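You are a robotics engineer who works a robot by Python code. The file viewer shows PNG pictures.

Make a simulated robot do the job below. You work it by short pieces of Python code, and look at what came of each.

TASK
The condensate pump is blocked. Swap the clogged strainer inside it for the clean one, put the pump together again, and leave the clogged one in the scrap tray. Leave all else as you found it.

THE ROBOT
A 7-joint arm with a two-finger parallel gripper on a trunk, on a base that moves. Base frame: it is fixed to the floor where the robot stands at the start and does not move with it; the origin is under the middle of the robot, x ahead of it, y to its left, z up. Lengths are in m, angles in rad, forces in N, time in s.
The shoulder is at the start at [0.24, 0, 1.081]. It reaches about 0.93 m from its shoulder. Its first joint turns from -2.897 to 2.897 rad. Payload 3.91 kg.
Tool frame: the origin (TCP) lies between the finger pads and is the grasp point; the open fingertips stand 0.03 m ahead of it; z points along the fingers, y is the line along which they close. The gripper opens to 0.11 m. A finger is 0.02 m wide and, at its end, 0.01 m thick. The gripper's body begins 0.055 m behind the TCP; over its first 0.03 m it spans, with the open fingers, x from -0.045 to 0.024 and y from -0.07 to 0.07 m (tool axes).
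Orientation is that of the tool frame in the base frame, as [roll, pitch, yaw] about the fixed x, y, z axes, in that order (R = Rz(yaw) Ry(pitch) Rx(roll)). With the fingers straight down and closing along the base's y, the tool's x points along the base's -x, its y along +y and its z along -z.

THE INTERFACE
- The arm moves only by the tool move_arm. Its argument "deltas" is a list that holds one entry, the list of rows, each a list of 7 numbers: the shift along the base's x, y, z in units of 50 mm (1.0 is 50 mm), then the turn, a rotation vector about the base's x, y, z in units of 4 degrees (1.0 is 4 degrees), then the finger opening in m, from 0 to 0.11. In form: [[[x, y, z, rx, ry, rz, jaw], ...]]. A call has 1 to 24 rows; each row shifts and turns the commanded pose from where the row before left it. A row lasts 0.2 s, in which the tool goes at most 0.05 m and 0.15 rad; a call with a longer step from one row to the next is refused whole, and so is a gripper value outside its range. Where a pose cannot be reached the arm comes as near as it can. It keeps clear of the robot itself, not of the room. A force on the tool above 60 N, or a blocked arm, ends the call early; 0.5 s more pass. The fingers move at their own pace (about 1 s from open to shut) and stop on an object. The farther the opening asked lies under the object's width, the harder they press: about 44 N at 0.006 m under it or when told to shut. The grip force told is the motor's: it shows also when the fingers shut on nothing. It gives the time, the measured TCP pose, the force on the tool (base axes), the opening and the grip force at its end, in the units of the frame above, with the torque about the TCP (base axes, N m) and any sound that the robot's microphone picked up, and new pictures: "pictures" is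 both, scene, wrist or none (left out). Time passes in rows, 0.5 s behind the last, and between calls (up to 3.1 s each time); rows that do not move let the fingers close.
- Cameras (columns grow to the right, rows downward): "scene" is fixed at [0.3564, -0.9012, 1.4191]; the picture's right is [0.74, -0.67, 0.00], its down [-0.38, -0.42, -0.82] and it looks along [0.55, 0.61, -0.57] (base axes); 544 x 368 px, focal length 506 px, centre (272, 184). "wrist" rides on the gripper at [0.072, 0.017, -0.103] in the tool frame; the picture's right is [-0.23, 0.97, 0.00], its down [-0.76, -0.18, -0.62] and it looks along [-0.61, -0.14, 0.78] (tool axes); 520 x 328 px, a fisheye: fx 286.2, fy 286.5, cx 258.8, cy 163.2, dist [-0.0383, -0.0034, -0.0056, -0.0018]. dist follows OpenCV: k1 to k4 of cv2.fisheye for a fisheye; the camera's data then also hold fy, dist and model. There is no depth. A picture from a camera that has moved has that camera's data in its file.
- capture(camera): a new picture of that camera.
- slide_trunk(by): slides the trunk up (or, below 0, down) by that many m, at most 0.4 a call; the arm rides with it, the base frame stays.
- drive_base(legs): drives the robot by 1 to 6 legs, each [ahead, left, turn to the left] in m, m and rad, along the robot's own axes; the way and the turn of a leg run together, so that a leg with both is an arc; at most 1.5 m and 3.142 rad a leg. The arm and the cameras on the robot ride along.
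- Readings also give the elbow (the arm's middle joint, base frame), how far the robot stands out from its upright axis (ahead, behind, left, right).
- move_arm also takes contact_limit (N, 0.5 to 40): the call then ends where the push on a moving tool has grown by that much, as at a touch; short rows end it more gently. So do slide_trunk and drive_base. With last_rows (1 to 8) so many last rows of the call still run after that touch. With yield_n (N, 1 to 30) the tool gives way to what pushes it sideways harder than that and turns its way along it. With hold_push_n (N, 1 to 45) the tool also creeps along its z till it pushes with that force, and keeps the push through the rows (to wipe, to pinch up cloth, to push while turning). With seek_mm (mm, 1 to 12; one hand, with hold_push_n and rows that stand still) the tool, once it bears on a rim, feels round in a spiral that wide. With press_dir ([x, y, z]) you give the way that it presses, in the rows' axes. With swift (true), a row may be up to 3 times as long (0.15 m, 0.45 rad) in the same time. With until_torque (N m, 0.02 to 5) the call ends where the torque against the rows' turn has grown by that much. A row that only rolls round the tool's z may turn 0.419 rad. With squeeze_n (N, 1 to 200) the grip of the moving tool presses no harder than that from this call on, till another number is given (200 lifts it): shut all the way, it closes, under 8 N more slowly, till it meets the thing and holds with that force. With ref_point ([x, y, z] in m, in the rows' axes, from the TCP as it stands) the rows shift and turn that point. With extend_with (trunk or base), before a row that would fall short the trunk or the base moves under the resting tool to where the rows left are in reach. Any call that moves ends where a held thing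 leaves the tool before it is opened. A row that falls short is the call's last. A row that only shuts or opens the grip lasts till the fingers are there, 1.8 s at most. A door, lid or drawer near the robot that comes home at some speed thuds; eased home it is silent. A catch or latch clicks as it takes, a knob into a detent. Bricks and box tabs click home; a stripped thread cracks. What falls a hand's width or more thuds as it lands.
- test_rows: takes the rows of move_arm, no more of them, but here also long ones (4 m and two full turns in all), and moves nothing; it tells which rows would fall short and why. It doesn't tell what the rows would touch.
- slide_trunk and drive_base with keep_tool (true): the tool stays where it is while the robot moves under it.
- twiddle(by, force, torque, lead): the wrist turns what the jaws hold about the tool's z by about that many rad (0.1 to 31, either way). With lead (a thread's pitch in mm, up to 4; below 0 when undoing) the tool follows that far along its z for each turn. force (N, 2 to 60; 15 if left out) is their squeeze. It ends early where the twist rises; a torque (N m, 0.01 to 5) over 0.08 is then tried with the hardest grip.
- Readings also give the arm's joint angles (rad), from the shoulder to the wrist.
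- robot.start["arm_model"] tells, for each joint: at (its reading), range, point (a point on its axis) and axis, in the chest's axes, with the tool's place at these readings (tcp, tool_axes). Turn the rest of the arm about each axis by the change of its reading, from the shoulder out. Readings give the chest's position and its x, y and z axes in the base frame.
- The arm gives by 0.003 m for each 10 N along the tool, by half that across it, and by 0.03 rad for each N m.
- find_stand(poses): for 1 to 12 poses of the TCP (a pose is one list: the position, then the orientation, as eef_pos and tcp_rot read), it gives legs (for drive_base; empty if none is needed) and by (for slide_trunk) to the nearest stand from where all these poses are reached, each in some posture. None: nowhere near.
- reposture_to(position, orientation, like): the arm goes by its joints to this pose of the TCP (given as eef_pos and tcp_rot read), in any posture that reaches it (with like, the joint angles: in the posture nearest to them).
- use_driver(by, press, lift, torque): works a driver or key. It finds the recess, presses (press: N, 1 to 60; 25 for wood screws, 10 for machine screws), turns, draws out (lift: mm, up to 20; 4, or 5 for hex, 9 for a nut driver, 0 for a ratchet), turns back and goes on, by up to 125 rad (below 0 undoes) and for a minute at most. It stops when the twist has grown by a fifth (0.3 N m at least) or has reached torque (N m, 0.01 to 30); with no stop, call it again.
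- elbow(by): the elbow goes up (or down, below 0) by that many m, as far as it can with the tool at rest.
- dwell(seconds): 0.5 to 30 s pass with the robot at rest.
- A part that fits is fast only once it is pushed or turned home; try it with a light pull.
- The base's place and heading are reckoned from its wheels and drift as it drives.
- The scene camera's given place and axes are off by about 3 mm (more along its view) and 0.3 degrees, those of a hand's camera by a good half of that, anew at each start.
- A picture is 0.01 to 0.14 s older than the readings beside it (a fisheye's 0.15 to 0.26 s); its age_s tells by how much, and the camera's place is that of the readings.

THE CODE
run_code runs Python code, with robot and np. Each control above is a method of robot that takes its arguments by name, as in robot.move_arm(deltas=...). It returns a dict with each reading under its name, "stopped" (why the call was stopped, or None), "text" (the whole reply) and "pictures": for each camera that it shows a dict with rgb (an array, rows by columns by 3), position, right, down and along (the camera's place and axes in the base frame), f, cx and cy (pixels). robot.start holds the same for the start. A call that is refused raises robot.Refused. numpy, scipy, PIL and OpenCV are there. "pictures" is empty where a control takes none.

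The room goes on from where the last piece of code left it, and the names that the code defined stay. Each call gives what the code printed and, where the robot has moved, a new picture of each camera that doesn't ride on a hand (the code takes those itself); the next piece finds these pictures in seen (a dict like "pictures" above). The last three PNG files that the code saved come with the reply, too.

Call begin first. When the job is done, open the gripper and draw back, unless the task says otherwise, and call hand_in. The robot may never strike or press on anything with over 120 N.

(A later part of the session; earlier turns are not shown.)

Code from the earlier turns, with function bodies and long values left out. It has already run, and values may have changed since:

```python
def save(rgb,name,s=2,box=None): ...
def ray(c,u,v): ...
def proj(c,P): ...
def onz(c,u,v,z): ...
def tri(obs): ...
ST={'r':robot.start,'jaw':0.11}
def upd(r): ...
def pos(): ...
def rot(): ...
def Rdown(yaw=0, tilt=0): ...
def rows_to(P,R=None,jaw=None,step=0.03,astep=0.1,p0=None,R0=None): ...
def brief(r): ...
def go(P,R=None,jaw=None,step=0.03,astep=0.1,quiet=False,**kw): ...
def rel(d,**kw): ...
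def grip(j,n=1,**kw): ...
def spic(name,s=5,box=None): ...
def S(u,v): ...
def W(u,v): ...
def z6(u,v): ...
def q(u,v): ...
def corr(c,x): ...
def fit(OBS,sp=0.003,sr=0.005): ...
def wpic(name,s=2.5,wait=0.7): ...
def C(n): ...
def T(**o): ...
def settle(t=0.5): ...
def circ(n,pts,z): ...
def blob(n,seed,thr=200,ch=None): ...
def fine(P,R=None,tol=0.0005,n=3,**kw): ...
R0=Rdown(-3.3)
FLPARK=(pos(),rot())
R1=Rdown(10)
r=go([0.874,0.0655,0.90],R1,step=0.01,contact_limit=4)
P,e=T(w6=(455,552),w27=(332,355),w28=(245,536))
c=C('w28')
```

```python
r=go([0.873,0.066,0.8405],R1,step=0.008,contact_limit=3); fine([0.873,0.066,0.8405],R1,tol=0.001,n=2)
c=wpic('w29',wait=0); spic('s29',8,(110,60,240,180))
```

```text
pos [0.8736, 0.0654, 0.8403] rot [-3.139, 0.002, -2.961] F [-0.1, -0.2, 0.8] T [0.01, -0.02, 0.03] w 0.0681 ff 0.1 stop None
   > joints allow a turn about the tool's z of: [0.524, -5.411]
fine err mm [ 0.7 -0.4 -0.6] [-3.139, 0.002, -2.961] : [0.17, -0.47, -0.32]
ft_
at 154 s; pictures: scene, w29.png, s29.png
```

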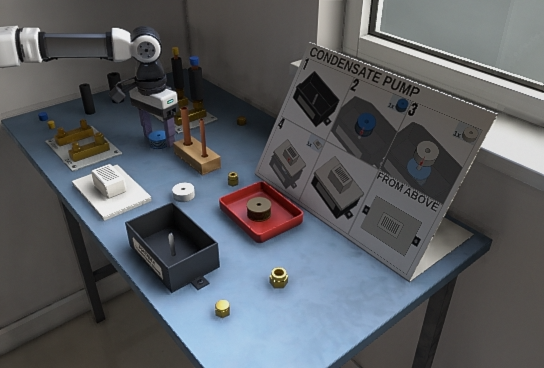

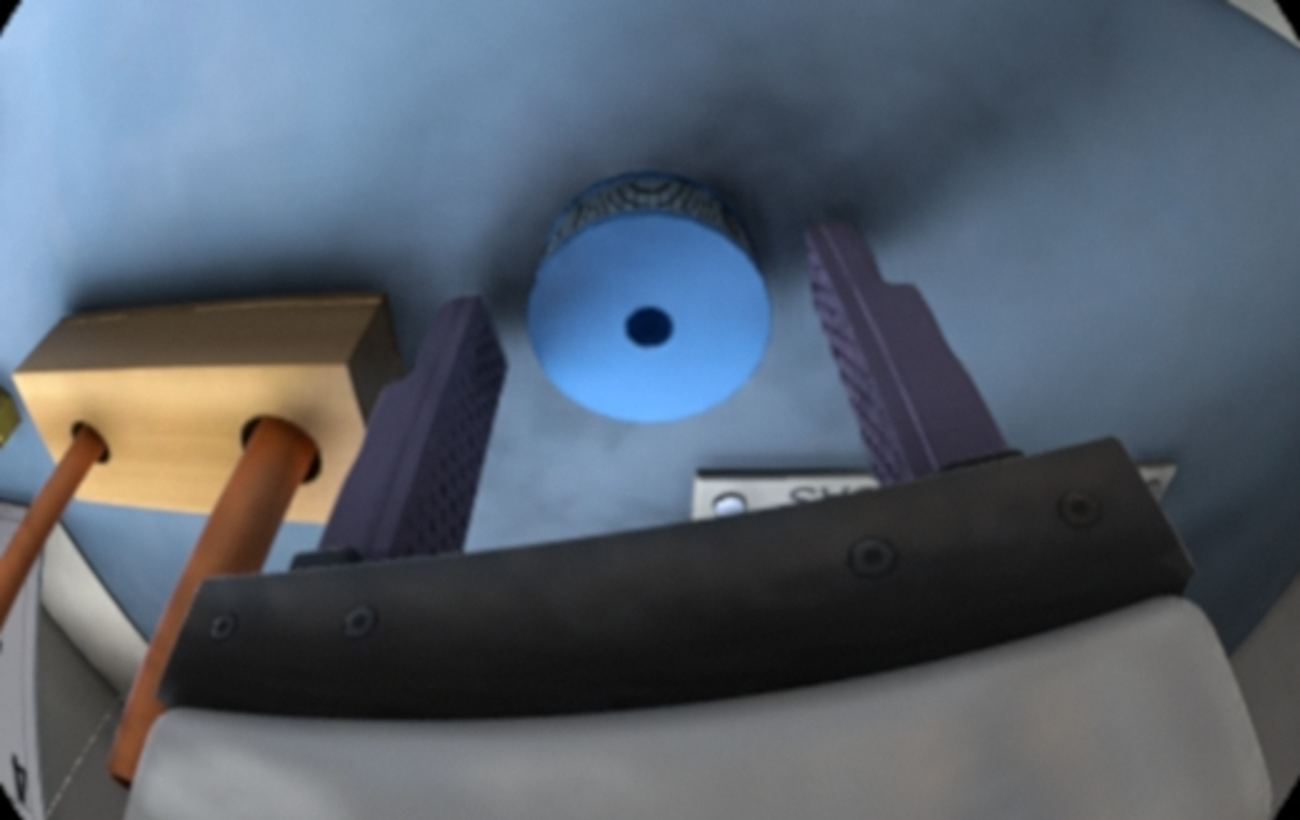

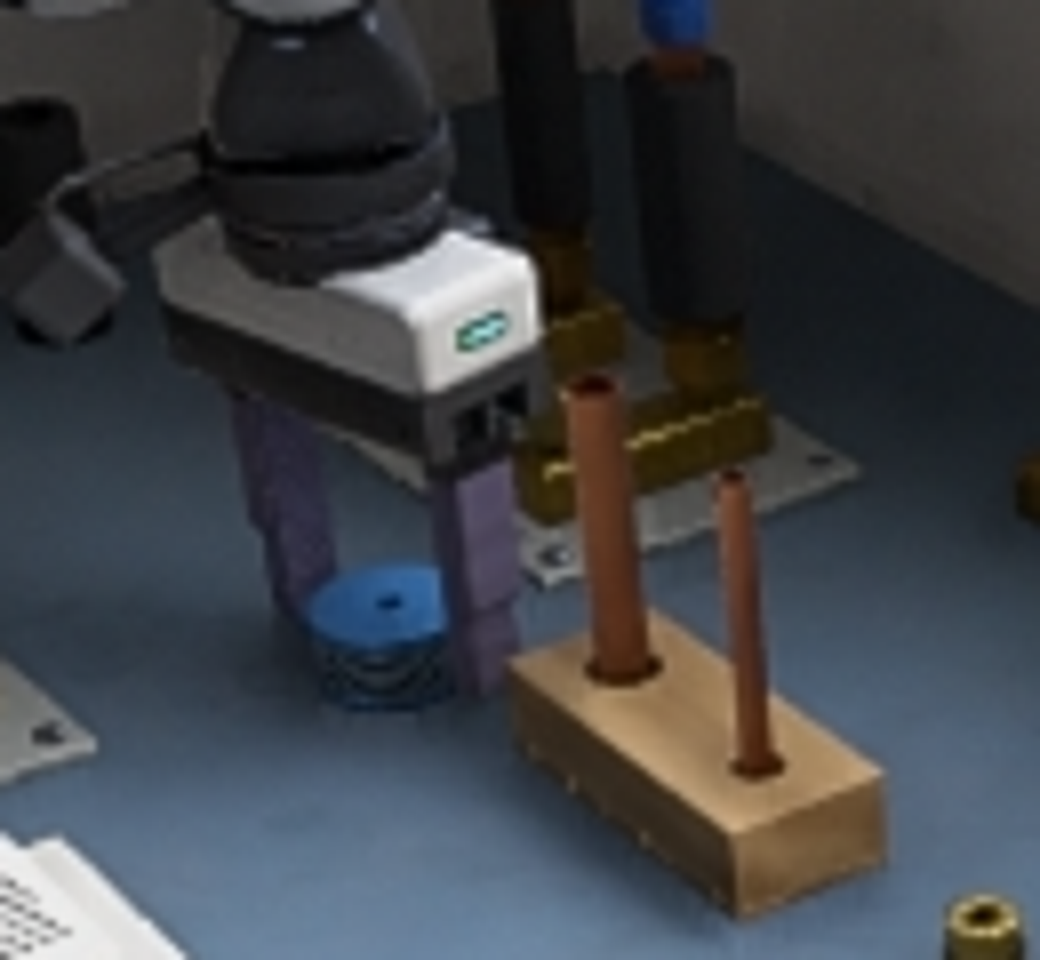

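```python
r=grip(0.0,squeeze_n=15); r=settle(); brief(r)
CLGRIP=(pos(),rot()); c=wpic('w30',wait=0)
r=rel([0,0,0.03],step=0.008)
r=rel([0,0,0.11],step=0.02)
r=go([0.76,0.0,0.98],R1,step=0.025,quiet=True)
r=go([0.6775,-0.2908,0.96],R0,step=0.025,quiet=True); settle()
r=go([0.6775,-0.2908,0.905],R0,step=0.012); 
c=wpic('w31'); spic('s31',8,(115,170,235,295)); brief(ST['r'])
def intool(n,uv,zt):
    c=C(n); o,d=ray(c,*q(*uv)); o=c['R'].inv().apply(o-c['tcp']); d=c['R'].inv().apply(d)
    return o+d*(zt-o[2])/d[2]
print(intool('w21',(649,336),0.8435-0.8286), intool('w29',(649,327),0.8399-0.8255),intool('w16',(647,329),0.8624-0.847))
```

```text
pos [0.8737, 0.0656, 0.84] rot [-3.139, 0.002, -2.961] F [0.3, 0.1, 0.8] T [0.0, -0.02, 0.01] w 0.0461 ff 12.4 stop None
   > mean force: [0.1, -0.06, 0.21]
   > joints allow a turn about the tool's z of: [0.524, -5.411]
pos [0.8737, 0.0656, 0.84] rot [-3.139, 0.002, -2.961] F [-0.6, -0.6, 0.5] T [0.01, 0.01, 0.02] w 0.0461 ff 11.9 stop None
   > mean force: [-0.14, 0.39, -0.24]
pos [0.8735, 0.0636, 0.8705] rot [-3.139, 0.002, -2.961] F [0.0, 0.1, -0.9] T [-0.03, -0.03, 0.01] w 0.0461 ff 11.8 stop None
   > joints allow a turn about the tool's z of: [0.524, -5.411]
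pos [0.8725, 0.0649, 0.9804] rot [-3.139, 0.002, -2.961] F [-0.2, 0.4, 0.1] T [0.04, 0.03, -0.01] w 0.0461 ff 11.9 stop None
   > joints allow a turn about the tool's z of: [0.524, -5.585]
pos [0.6766, -0.2903, 0.9028] rot [-3.141, 0.0, 3.082] F [0.7, 0.6, -0.6] T [0.01, -0.01, 0.0] w 0.0461 ff 12.2 stop None
   > joints allow a turn about the tool's z of: [1.222, -4.887]
pos [0.6767, -0.2901, 0.9032] rot [-3.141, 0.0, 3.082] F [-0.7, 0.6, 0.7] T [0.02, -0.01, 0.0] w 0.0461 ff 12.1 stop None
   > mean force: [-0.12, -0.36, -0.17]
[-0.0028 -0.001   0.0149] [ 0.0004 -0.0005  0.0144] [-0.0016  0.0009  0.0154]
at 166 s; pictures: scene, w30.png, w31.png, s31.png
```

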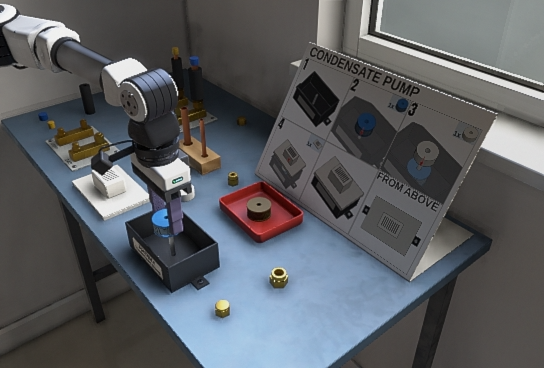

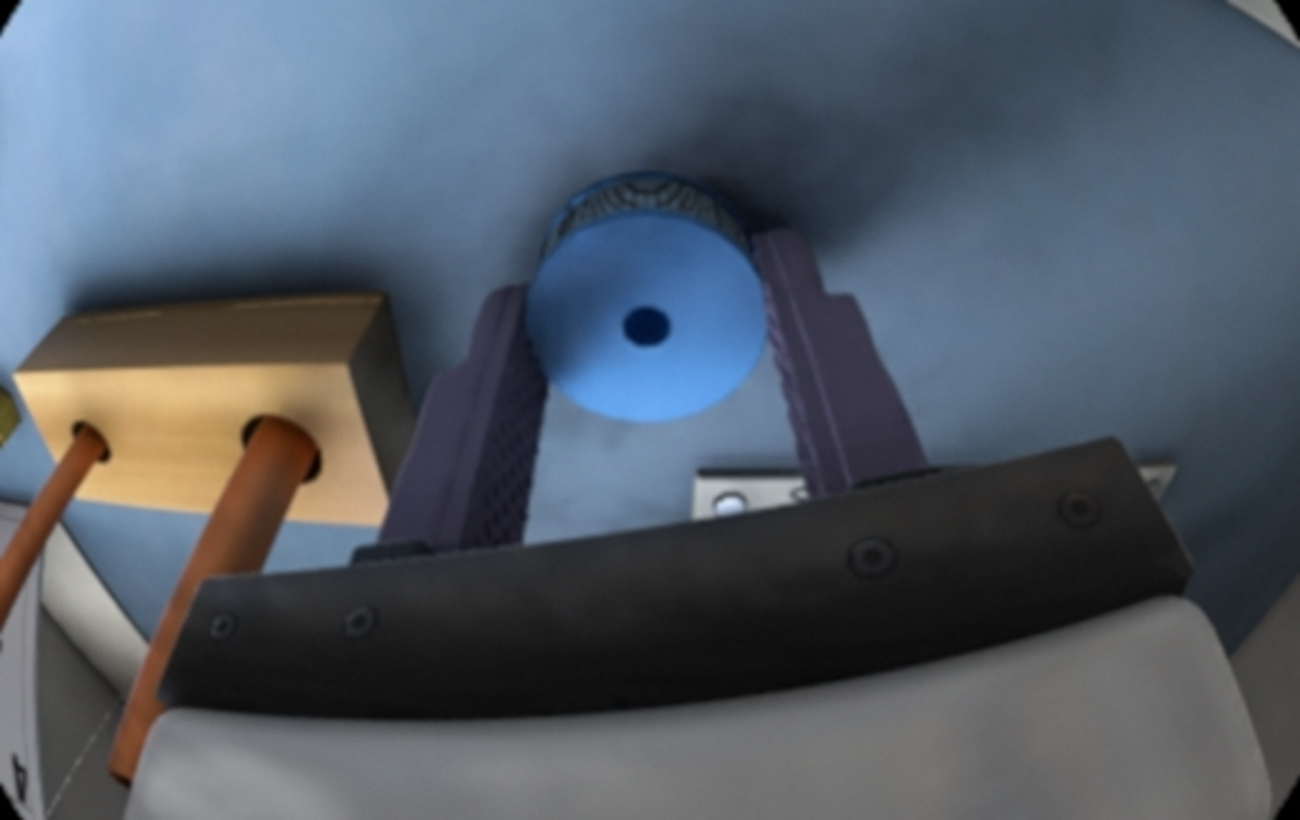

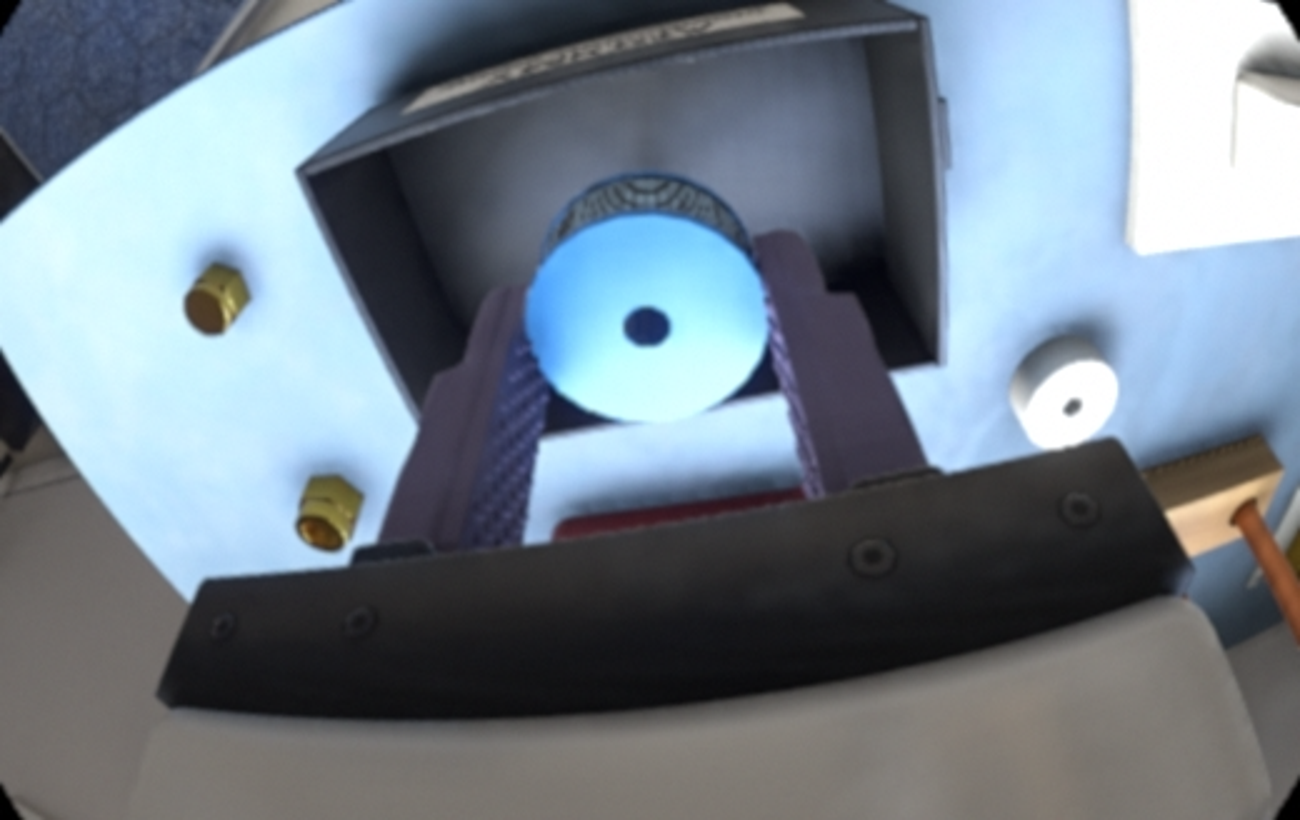

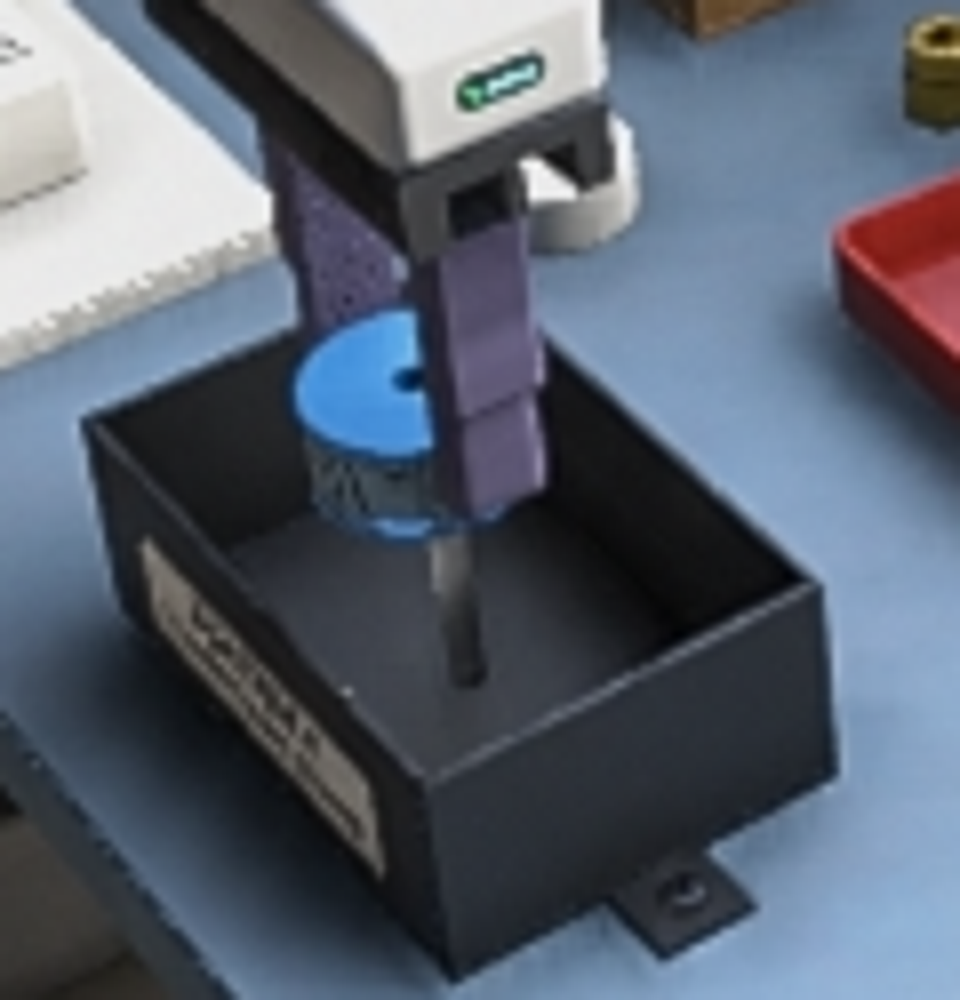

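```python
r=go([0.6787,-0.2908,0.896],R0,step=0.003,contact_limit=3); r=settle(); brief(r)
r=rel([0,0,-0.02],step=0.001,contact_limit=4); r=settle(); brief(r)
c=wpic('w32',wait=0); spic('s32',8,(115,170,235,295))
```

```text
pos [0.679, -0.2899, 0.8976] rot [3.142, 0.001, 3.084] F [0.0, -0.2, -0.1] T [-0.01, -0.02, 0.01] w 0.0461 ff 11.8 stop None
   > joints allow a turn about the tool's z of: [1.222, -4.887]
pos [0.679, -0.29, 0.8976] rot [-3.14, 0.001, 3.082] F [-0.1, 1.0, -0.2] T [-0.01, -0.02, -0.01] w 0.0461 ff 12.3 stop None
   > mean force: [-0.27, -0.2, 0.29]
pos [0.6784, -0.2907, 0.8757] rot [-3.14, 0.001, 3.082] F [-0.7, -0.2, 0.1] T [0.0, 0.03, -0.01] w 0.0461 ff 11.8 stop None
   > joints allow a turn about the tool's z of: [1.222, -4.887]
pos [0.6784, -0.2907, 0.8758] rot [-3.14, 0.001, 3.082] F [-0.3, 0.0, 0.2] T [-0.01, -0.02, 0.05] w 0.0461 ff 12.1 stop None
   > mean force: [0.01, 0.11, -0.45]
at 173 s; pictures: scene, w32.png, s32.png
```

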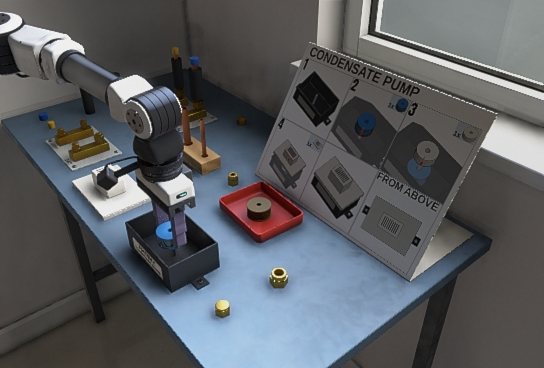

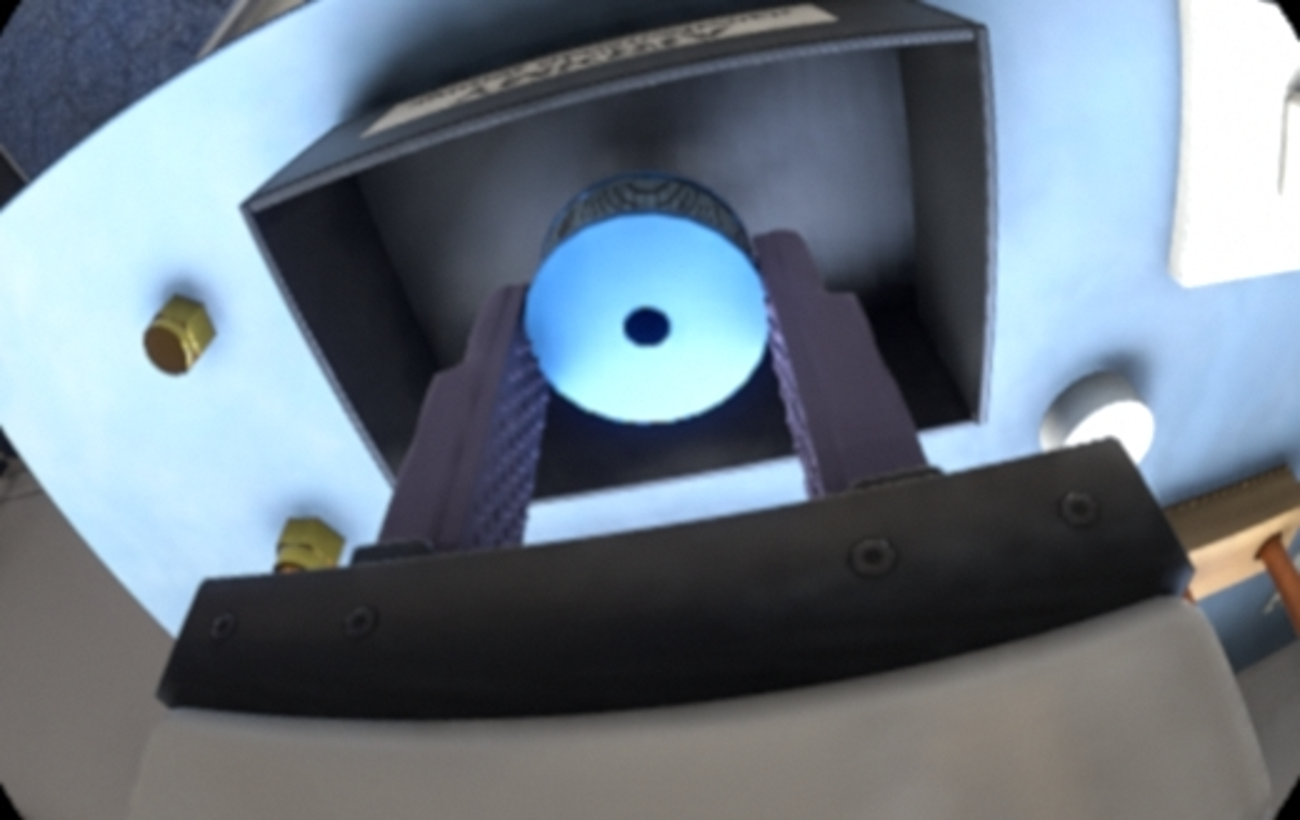

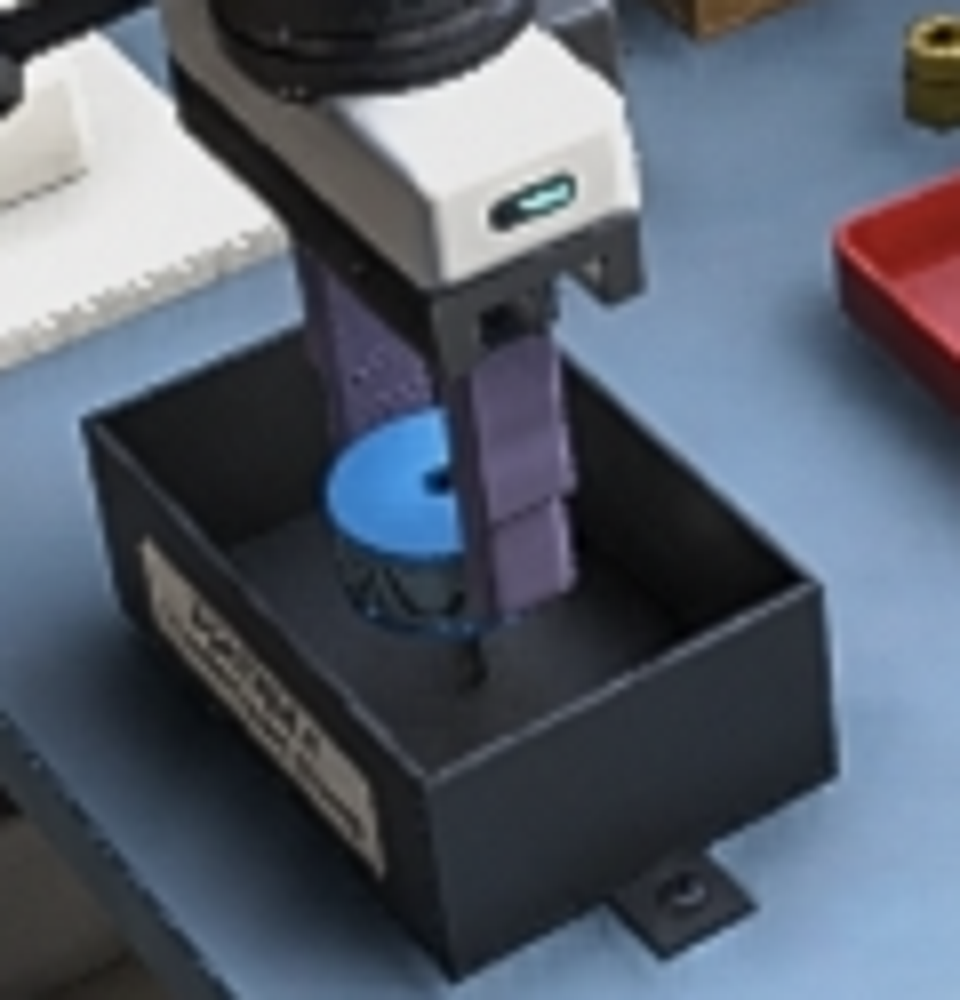

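```python
r=rel([0,0,-0.024],step=0.002,contact_limit=4); r=settle()
r=rel([0,0,-0.016],step=0.001,contact_limit=5); r=settle(); brief(r)
c=wpic('w33',wait=0); spic('s33',8,(115,170,235,295))
```

```text
pos [0.6788, -0.2897, 0.8531] rot [-3.14, 0.001, 3.082] F [-1.2, -0.6, -0.4] T [-0.01, 0.03, 0.01] w 0.0461 ff 12.6 stop None
   > joints allow a turn about the tool's z of: [1.222, -4.712]
pos [0.6796, -0.2913, 0.8434] rot [-3.14, 0.001, 3.082] F [-0.2, -0.3, -1.3] T [-0.01, 0.04, 0.0] w 0.0461 ff 12.2 stop stopped in row 14: the force on the tool changed by as much as was asked; the commanded pose now lies on the row's line, as far along as the tool got
   > joints allow a turn about the tool's z of: [1.222, -4.712]
   > stopped in row 14: the force on the tool changed by as much as was asked; the commanded pose now lies on the row's line, as far along as the tool got
pos [0.6796, -0.2913, 0.8434] rot [-3.14, 0.001, 3.082] F [0.4, -0.2, 0.1] T [0.01, -0.02, -0.03] w 0.0461 ff 12.3 stop None
   > mean force: [-0.02, 0.31, 0.2]
at 180 s; pictures: scene, w33.png, s33.png
```

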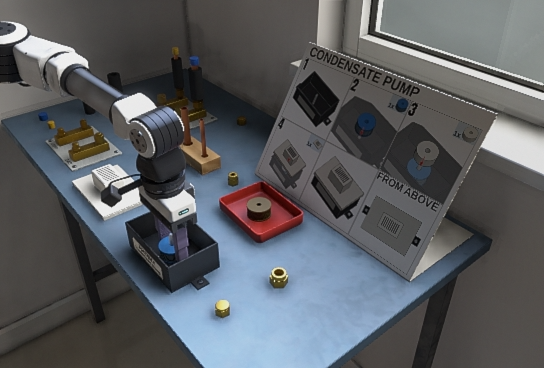

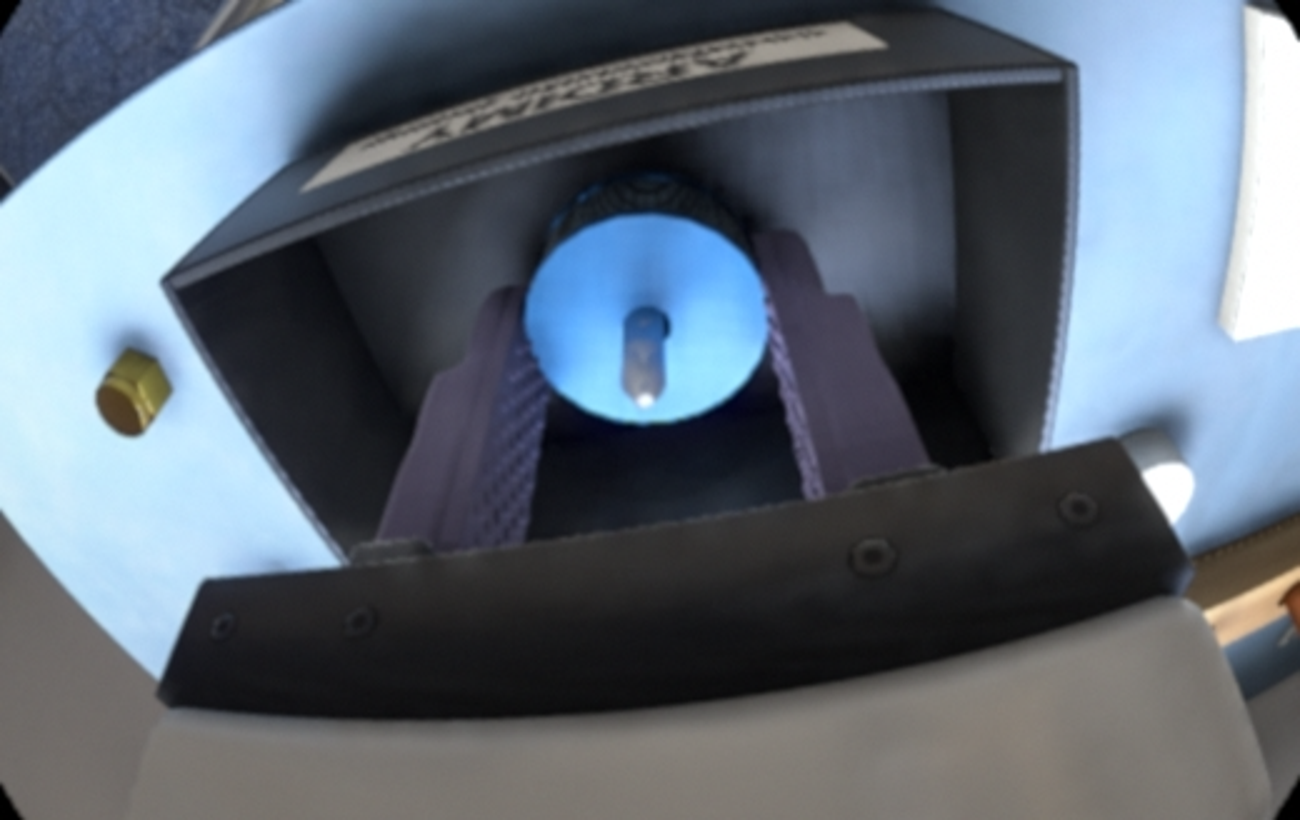

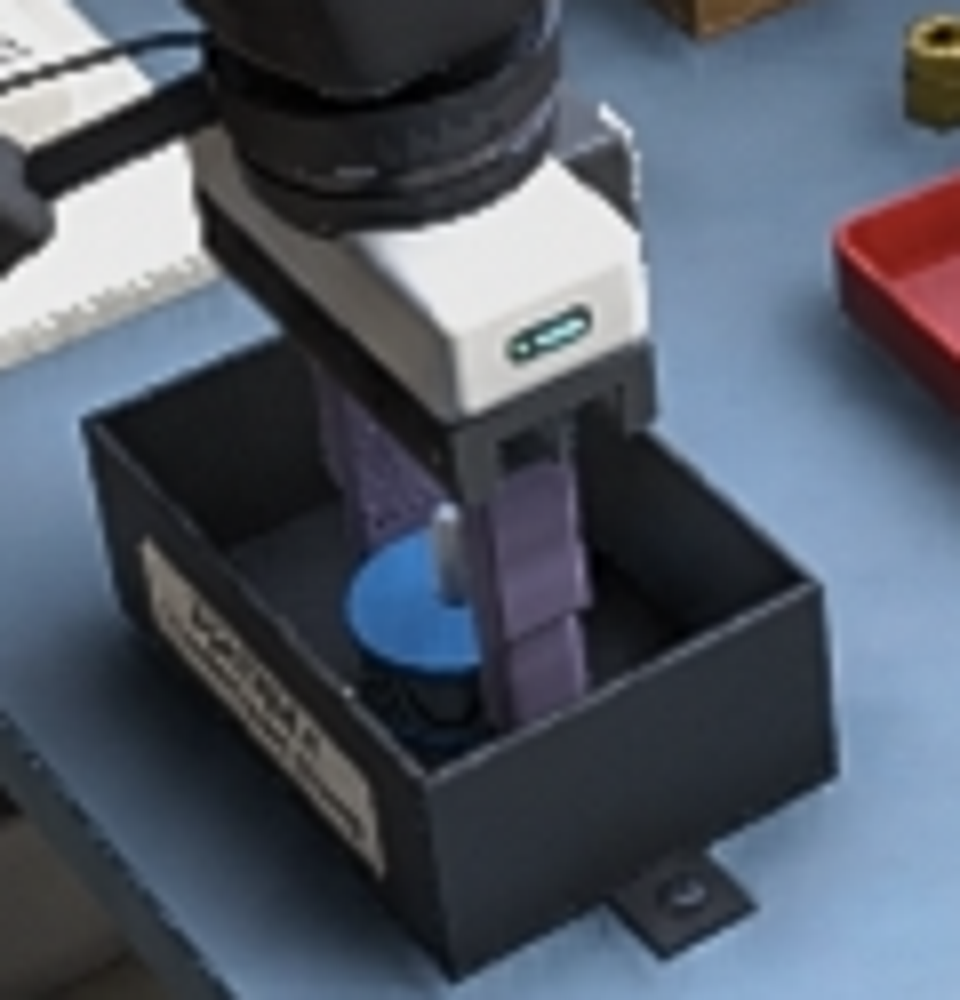

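```python
r=grip(0.068)
r=rel([0,0,0.09],step=0.012); c=wpic('w34')
FP=FLPARK[0][:2]
r=go([*FP,0.925],R0,step=0.025); settle()
r=go([*FP,0.8338],R0,step=0.01,contact_limit=4); fine([*FP,0.8338],R0,tol=0.001,n=2)
c=wpic('w35',wait=0)
```

```text
pos [0.6798, -0.2914, 0.8435] rot [3.14, -0.003, 3.088] F [0.2, -0.1, 1.1] T [-0.03, 0.02, 0.0] w 0.068 ff 0.0 stop None
   > mean force: [0.16, -0.1, -0.02]
   > joints allow a turn about the tool's z of: [1.222, -4.712]
pos [0.6804, -0.2899, 0.9342] rot [3.14, -0.003, 3.088] F [-0.3, 1.2, 0.0] T [-0.03, 0.01, 0.0] w 0.068 ff 0.0 stop None
   > joints allow a turn about the tool's z of: [1.222, -4.887]
pos [0.7915, -0.1536, 0.9246] rot [3.14, -0.003, 3.088] F [-0.2, 0.0, 0.5] T [0.03, -0.03, -0.02] w 0.068 ff 0.0 stop None
   > joints allow a turn about the tool's z of: [0.698, -5.236]
pos [0.795, -0.1524, 0.8344] rot [3.139, 0.01, 3.08] F [0.5, 0.6, 0.1] T [0.01, 0.02, 0.01] w 0.068 ff 0.0 stop None
   > joints allow a turn about the tool's z of: [0.698, -5.236]
fine err mm [0.6 0.3 0.4] [3.139, 0.01, 3.08] : [-0.13, -0.01, -0.3]
ft_
at 191 s; pictures: scene, w34.png, w35.png
```

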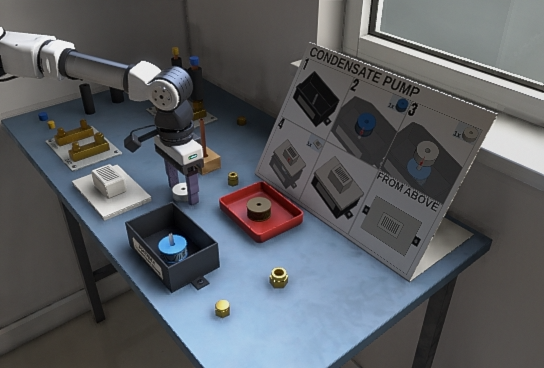

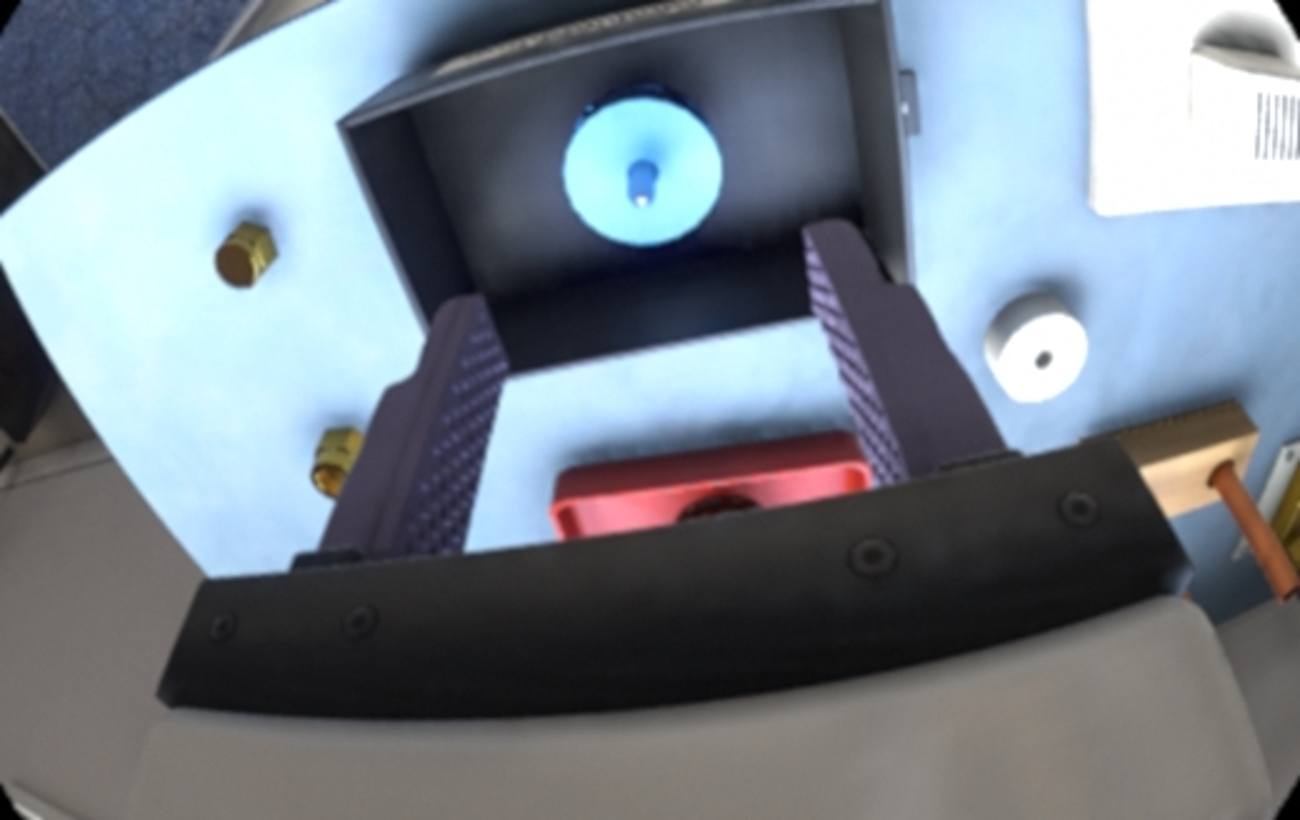

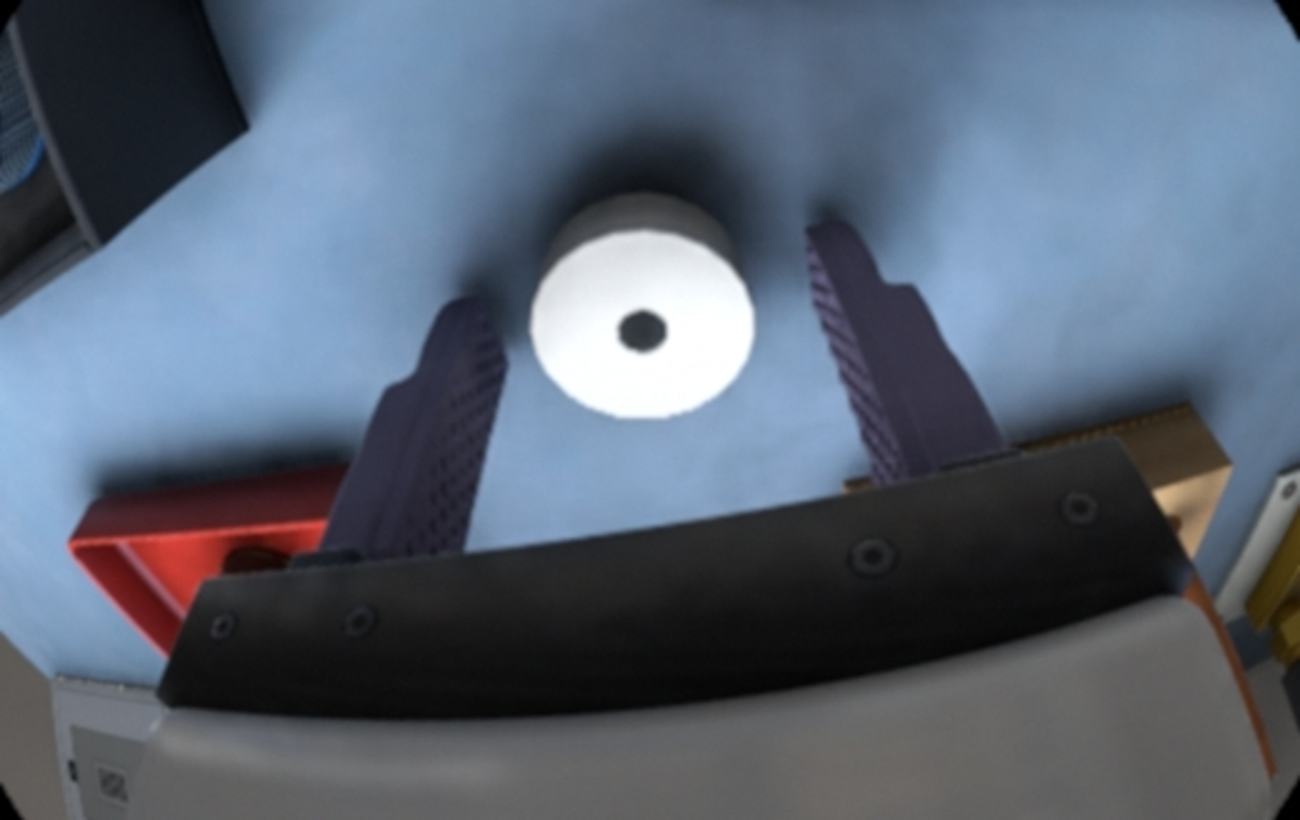

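```python
r=grip(0.0,squeeze_n=12); r=settle(); brief(r)
r=rel([0,0,0.1],step=0.015)
r=go([0.678,-0.2908,0.93],R0,step=0.02); settle()
r=go([0.678,-0.2908,0.897],R0,step=0.008); 
c=wpic('w36'); spic('s36',8,(115,170,235,295)); brief(ST['r'])
```

```text
pos [0.795, -0.152, 0.8342] rot [3.139, 0.01, 3.08] F [0.0, -0.8, 1.0] T [0.01, 0.05, -0.01] w 0.0433 ff 7.7 stop None
   > mean force: [-0.15, -0.07, 0.07]
   > joints allow a turn about the tool's z of: [0.698, -5.236]
pos [0.795, -0.152, 0.8342] rot [3.139, 0.01, 3.08] F [0.2, 0.5, -0.3] T [0.0, 0.0, 0.01] w 0.0433 ff 8.0 stop None
   > mean force: [-0.18, -0.5, -0.02]
pos [0.7963, -0.1523, 0.9336] rot [3.139, 0.01, 3.08] F [0.0, 0.2, -0.6] T [-0.03, 0.03, 0.0] w 0.0433 ff 7.2 stop None
   > joints allow a turn about the tool's z of: [0.698, -5.411]
pos [0.6773, -0.2908, 0.928] rot [-3.137, -0.007, 3.087] F [0.3, -0.3, 0.1] T [0.06, 0.01, 0.01] w 0.0433 ff 7.9 stop None
   > joints allow a turn about the tool's z of: [1.222, -4.887]
pos [0.6764, -0.2894, 0.8969] rot [3.133, 0.001, 3.077] F [-0.7, -0.3, 0.3] T [0.01, 0.0, 0.01] w 0.0433 ff 7.8 stop None
   > joints allow a turn about the tool's z of: [1.222, -4.887]
pos [0.6769, -0.2894, 0.8965] rot [3.136, 0.0, 3.083] F [0.2, -0.9, 0.5] T [0.01, 0.02, 0.0] w 0.0433 ff 7.4 stop None
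   > mean force: [0.43, -0.22, -0.13]
at 200 s; pictures: scene, w36.png, s36.png
```

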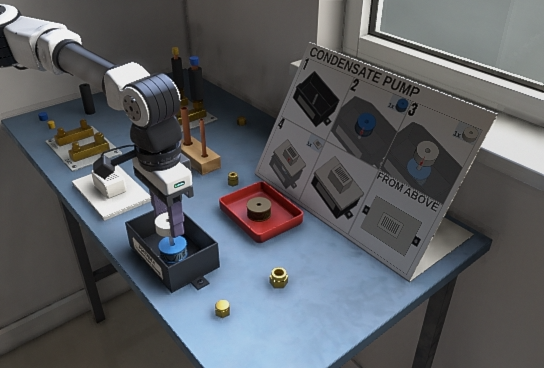

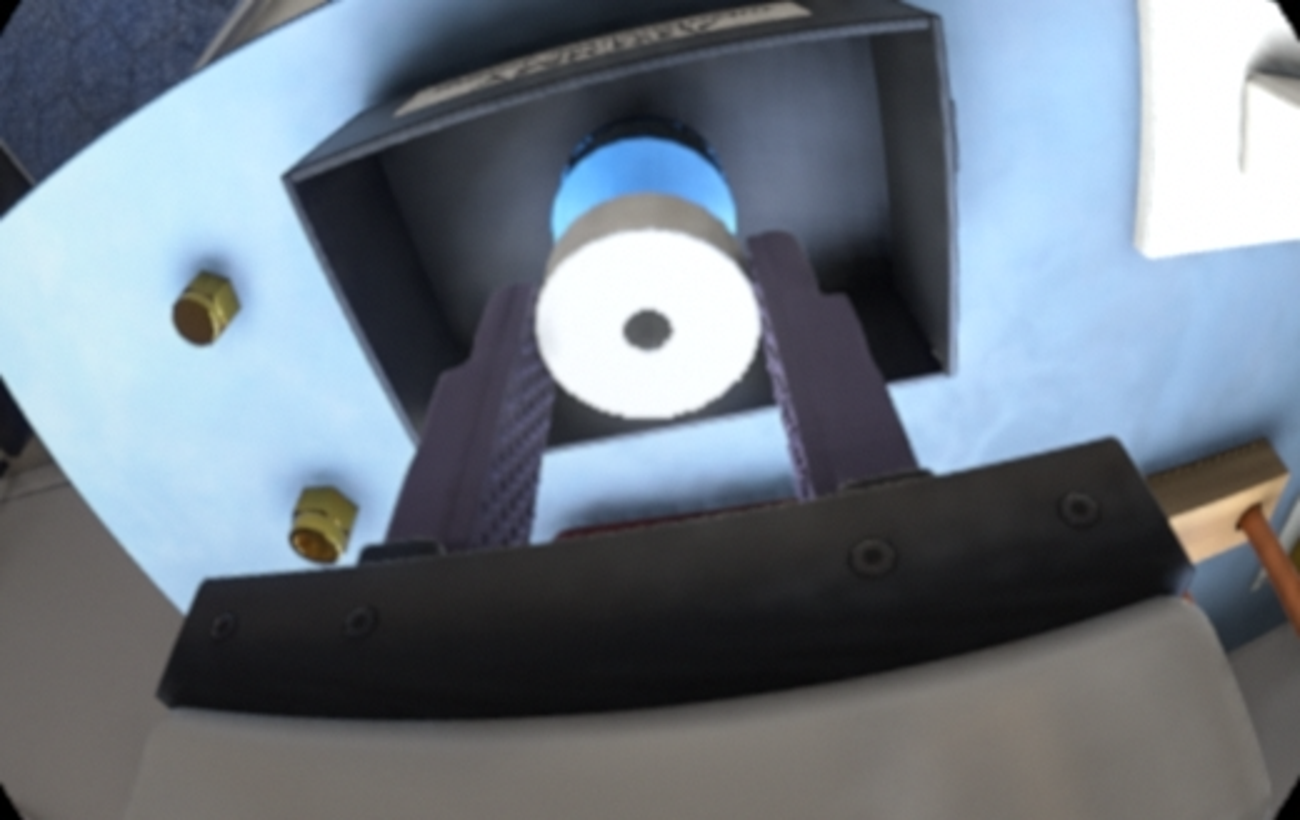

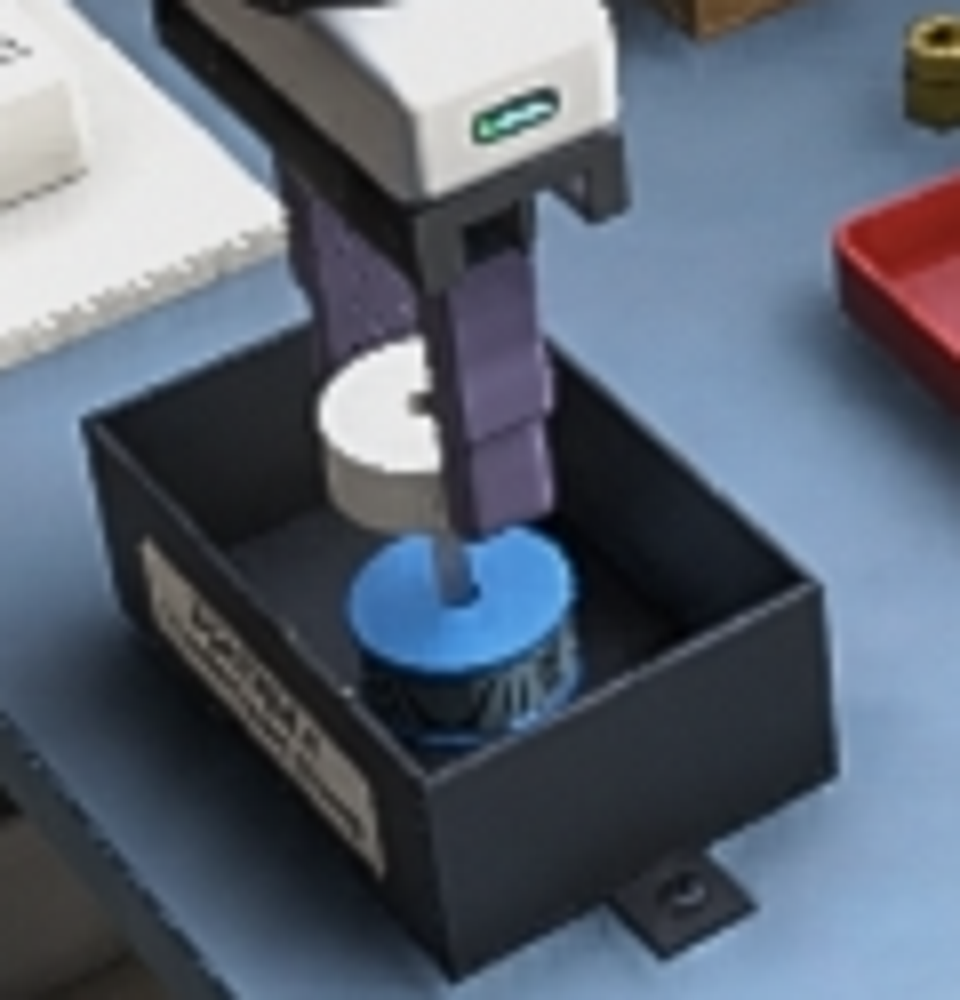

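```python
r=go([0.678,-0.2907,0.893],R0,step=0.002,contact_limit=3); r=settle(); brief(r)
r=rel([0,0,-0.02],step=0.001,contact_limit=3); r=settle(); 
if pos()[2]<0.876:
    r=rel([0,0,-0.016],step=0.001,contact_limit=3); r=settle(); brief(r)
c=wpic('w37',wait=0); spic('s37',8,(115,170,235,295))
```

```text
pos [0.6786, -0.2921, 0.8944] rot [3.134, 0.001, 3.081] F [-0.2, 0.3, -0.3] T [-0.03, 0.02, 0.03] w 0.0433 ff 7.5 stop None
   > joints allow a turn about the tool's z of: [1.222, -4.887]
pos [0.6786, -0.292, 0.8943] rot [3.136, 0.002, 3.081] F [0.5, -0.1, -0.1] T [0.01, -0.01, -0.03] w 0.0433 ff 7.2 stop None
   > mean force: [-0.07, -0.19, -0.17]
pos [0.6785, -0.2928, 0.882] rot [3.136, 0.0, 3.081] F [-0.7, 0.2, -0.1] T [0.02, 0.01, 0.03] w 0.0433 ff 7.7 stop stopped in row 16: the force on the tool changed by as much as was asked; the commanded pose now lies on the row's line, as far along as the tool got
   > joints allow a turn about the tool's z of: [1.222, -4.887]
   > stopped in row 16: the force on the tool changed by as much as was asked; the commanded pose now lies on the row's line, as far along as the tool got
at 206 s; pictures: scene, w37.png, s37.png
```

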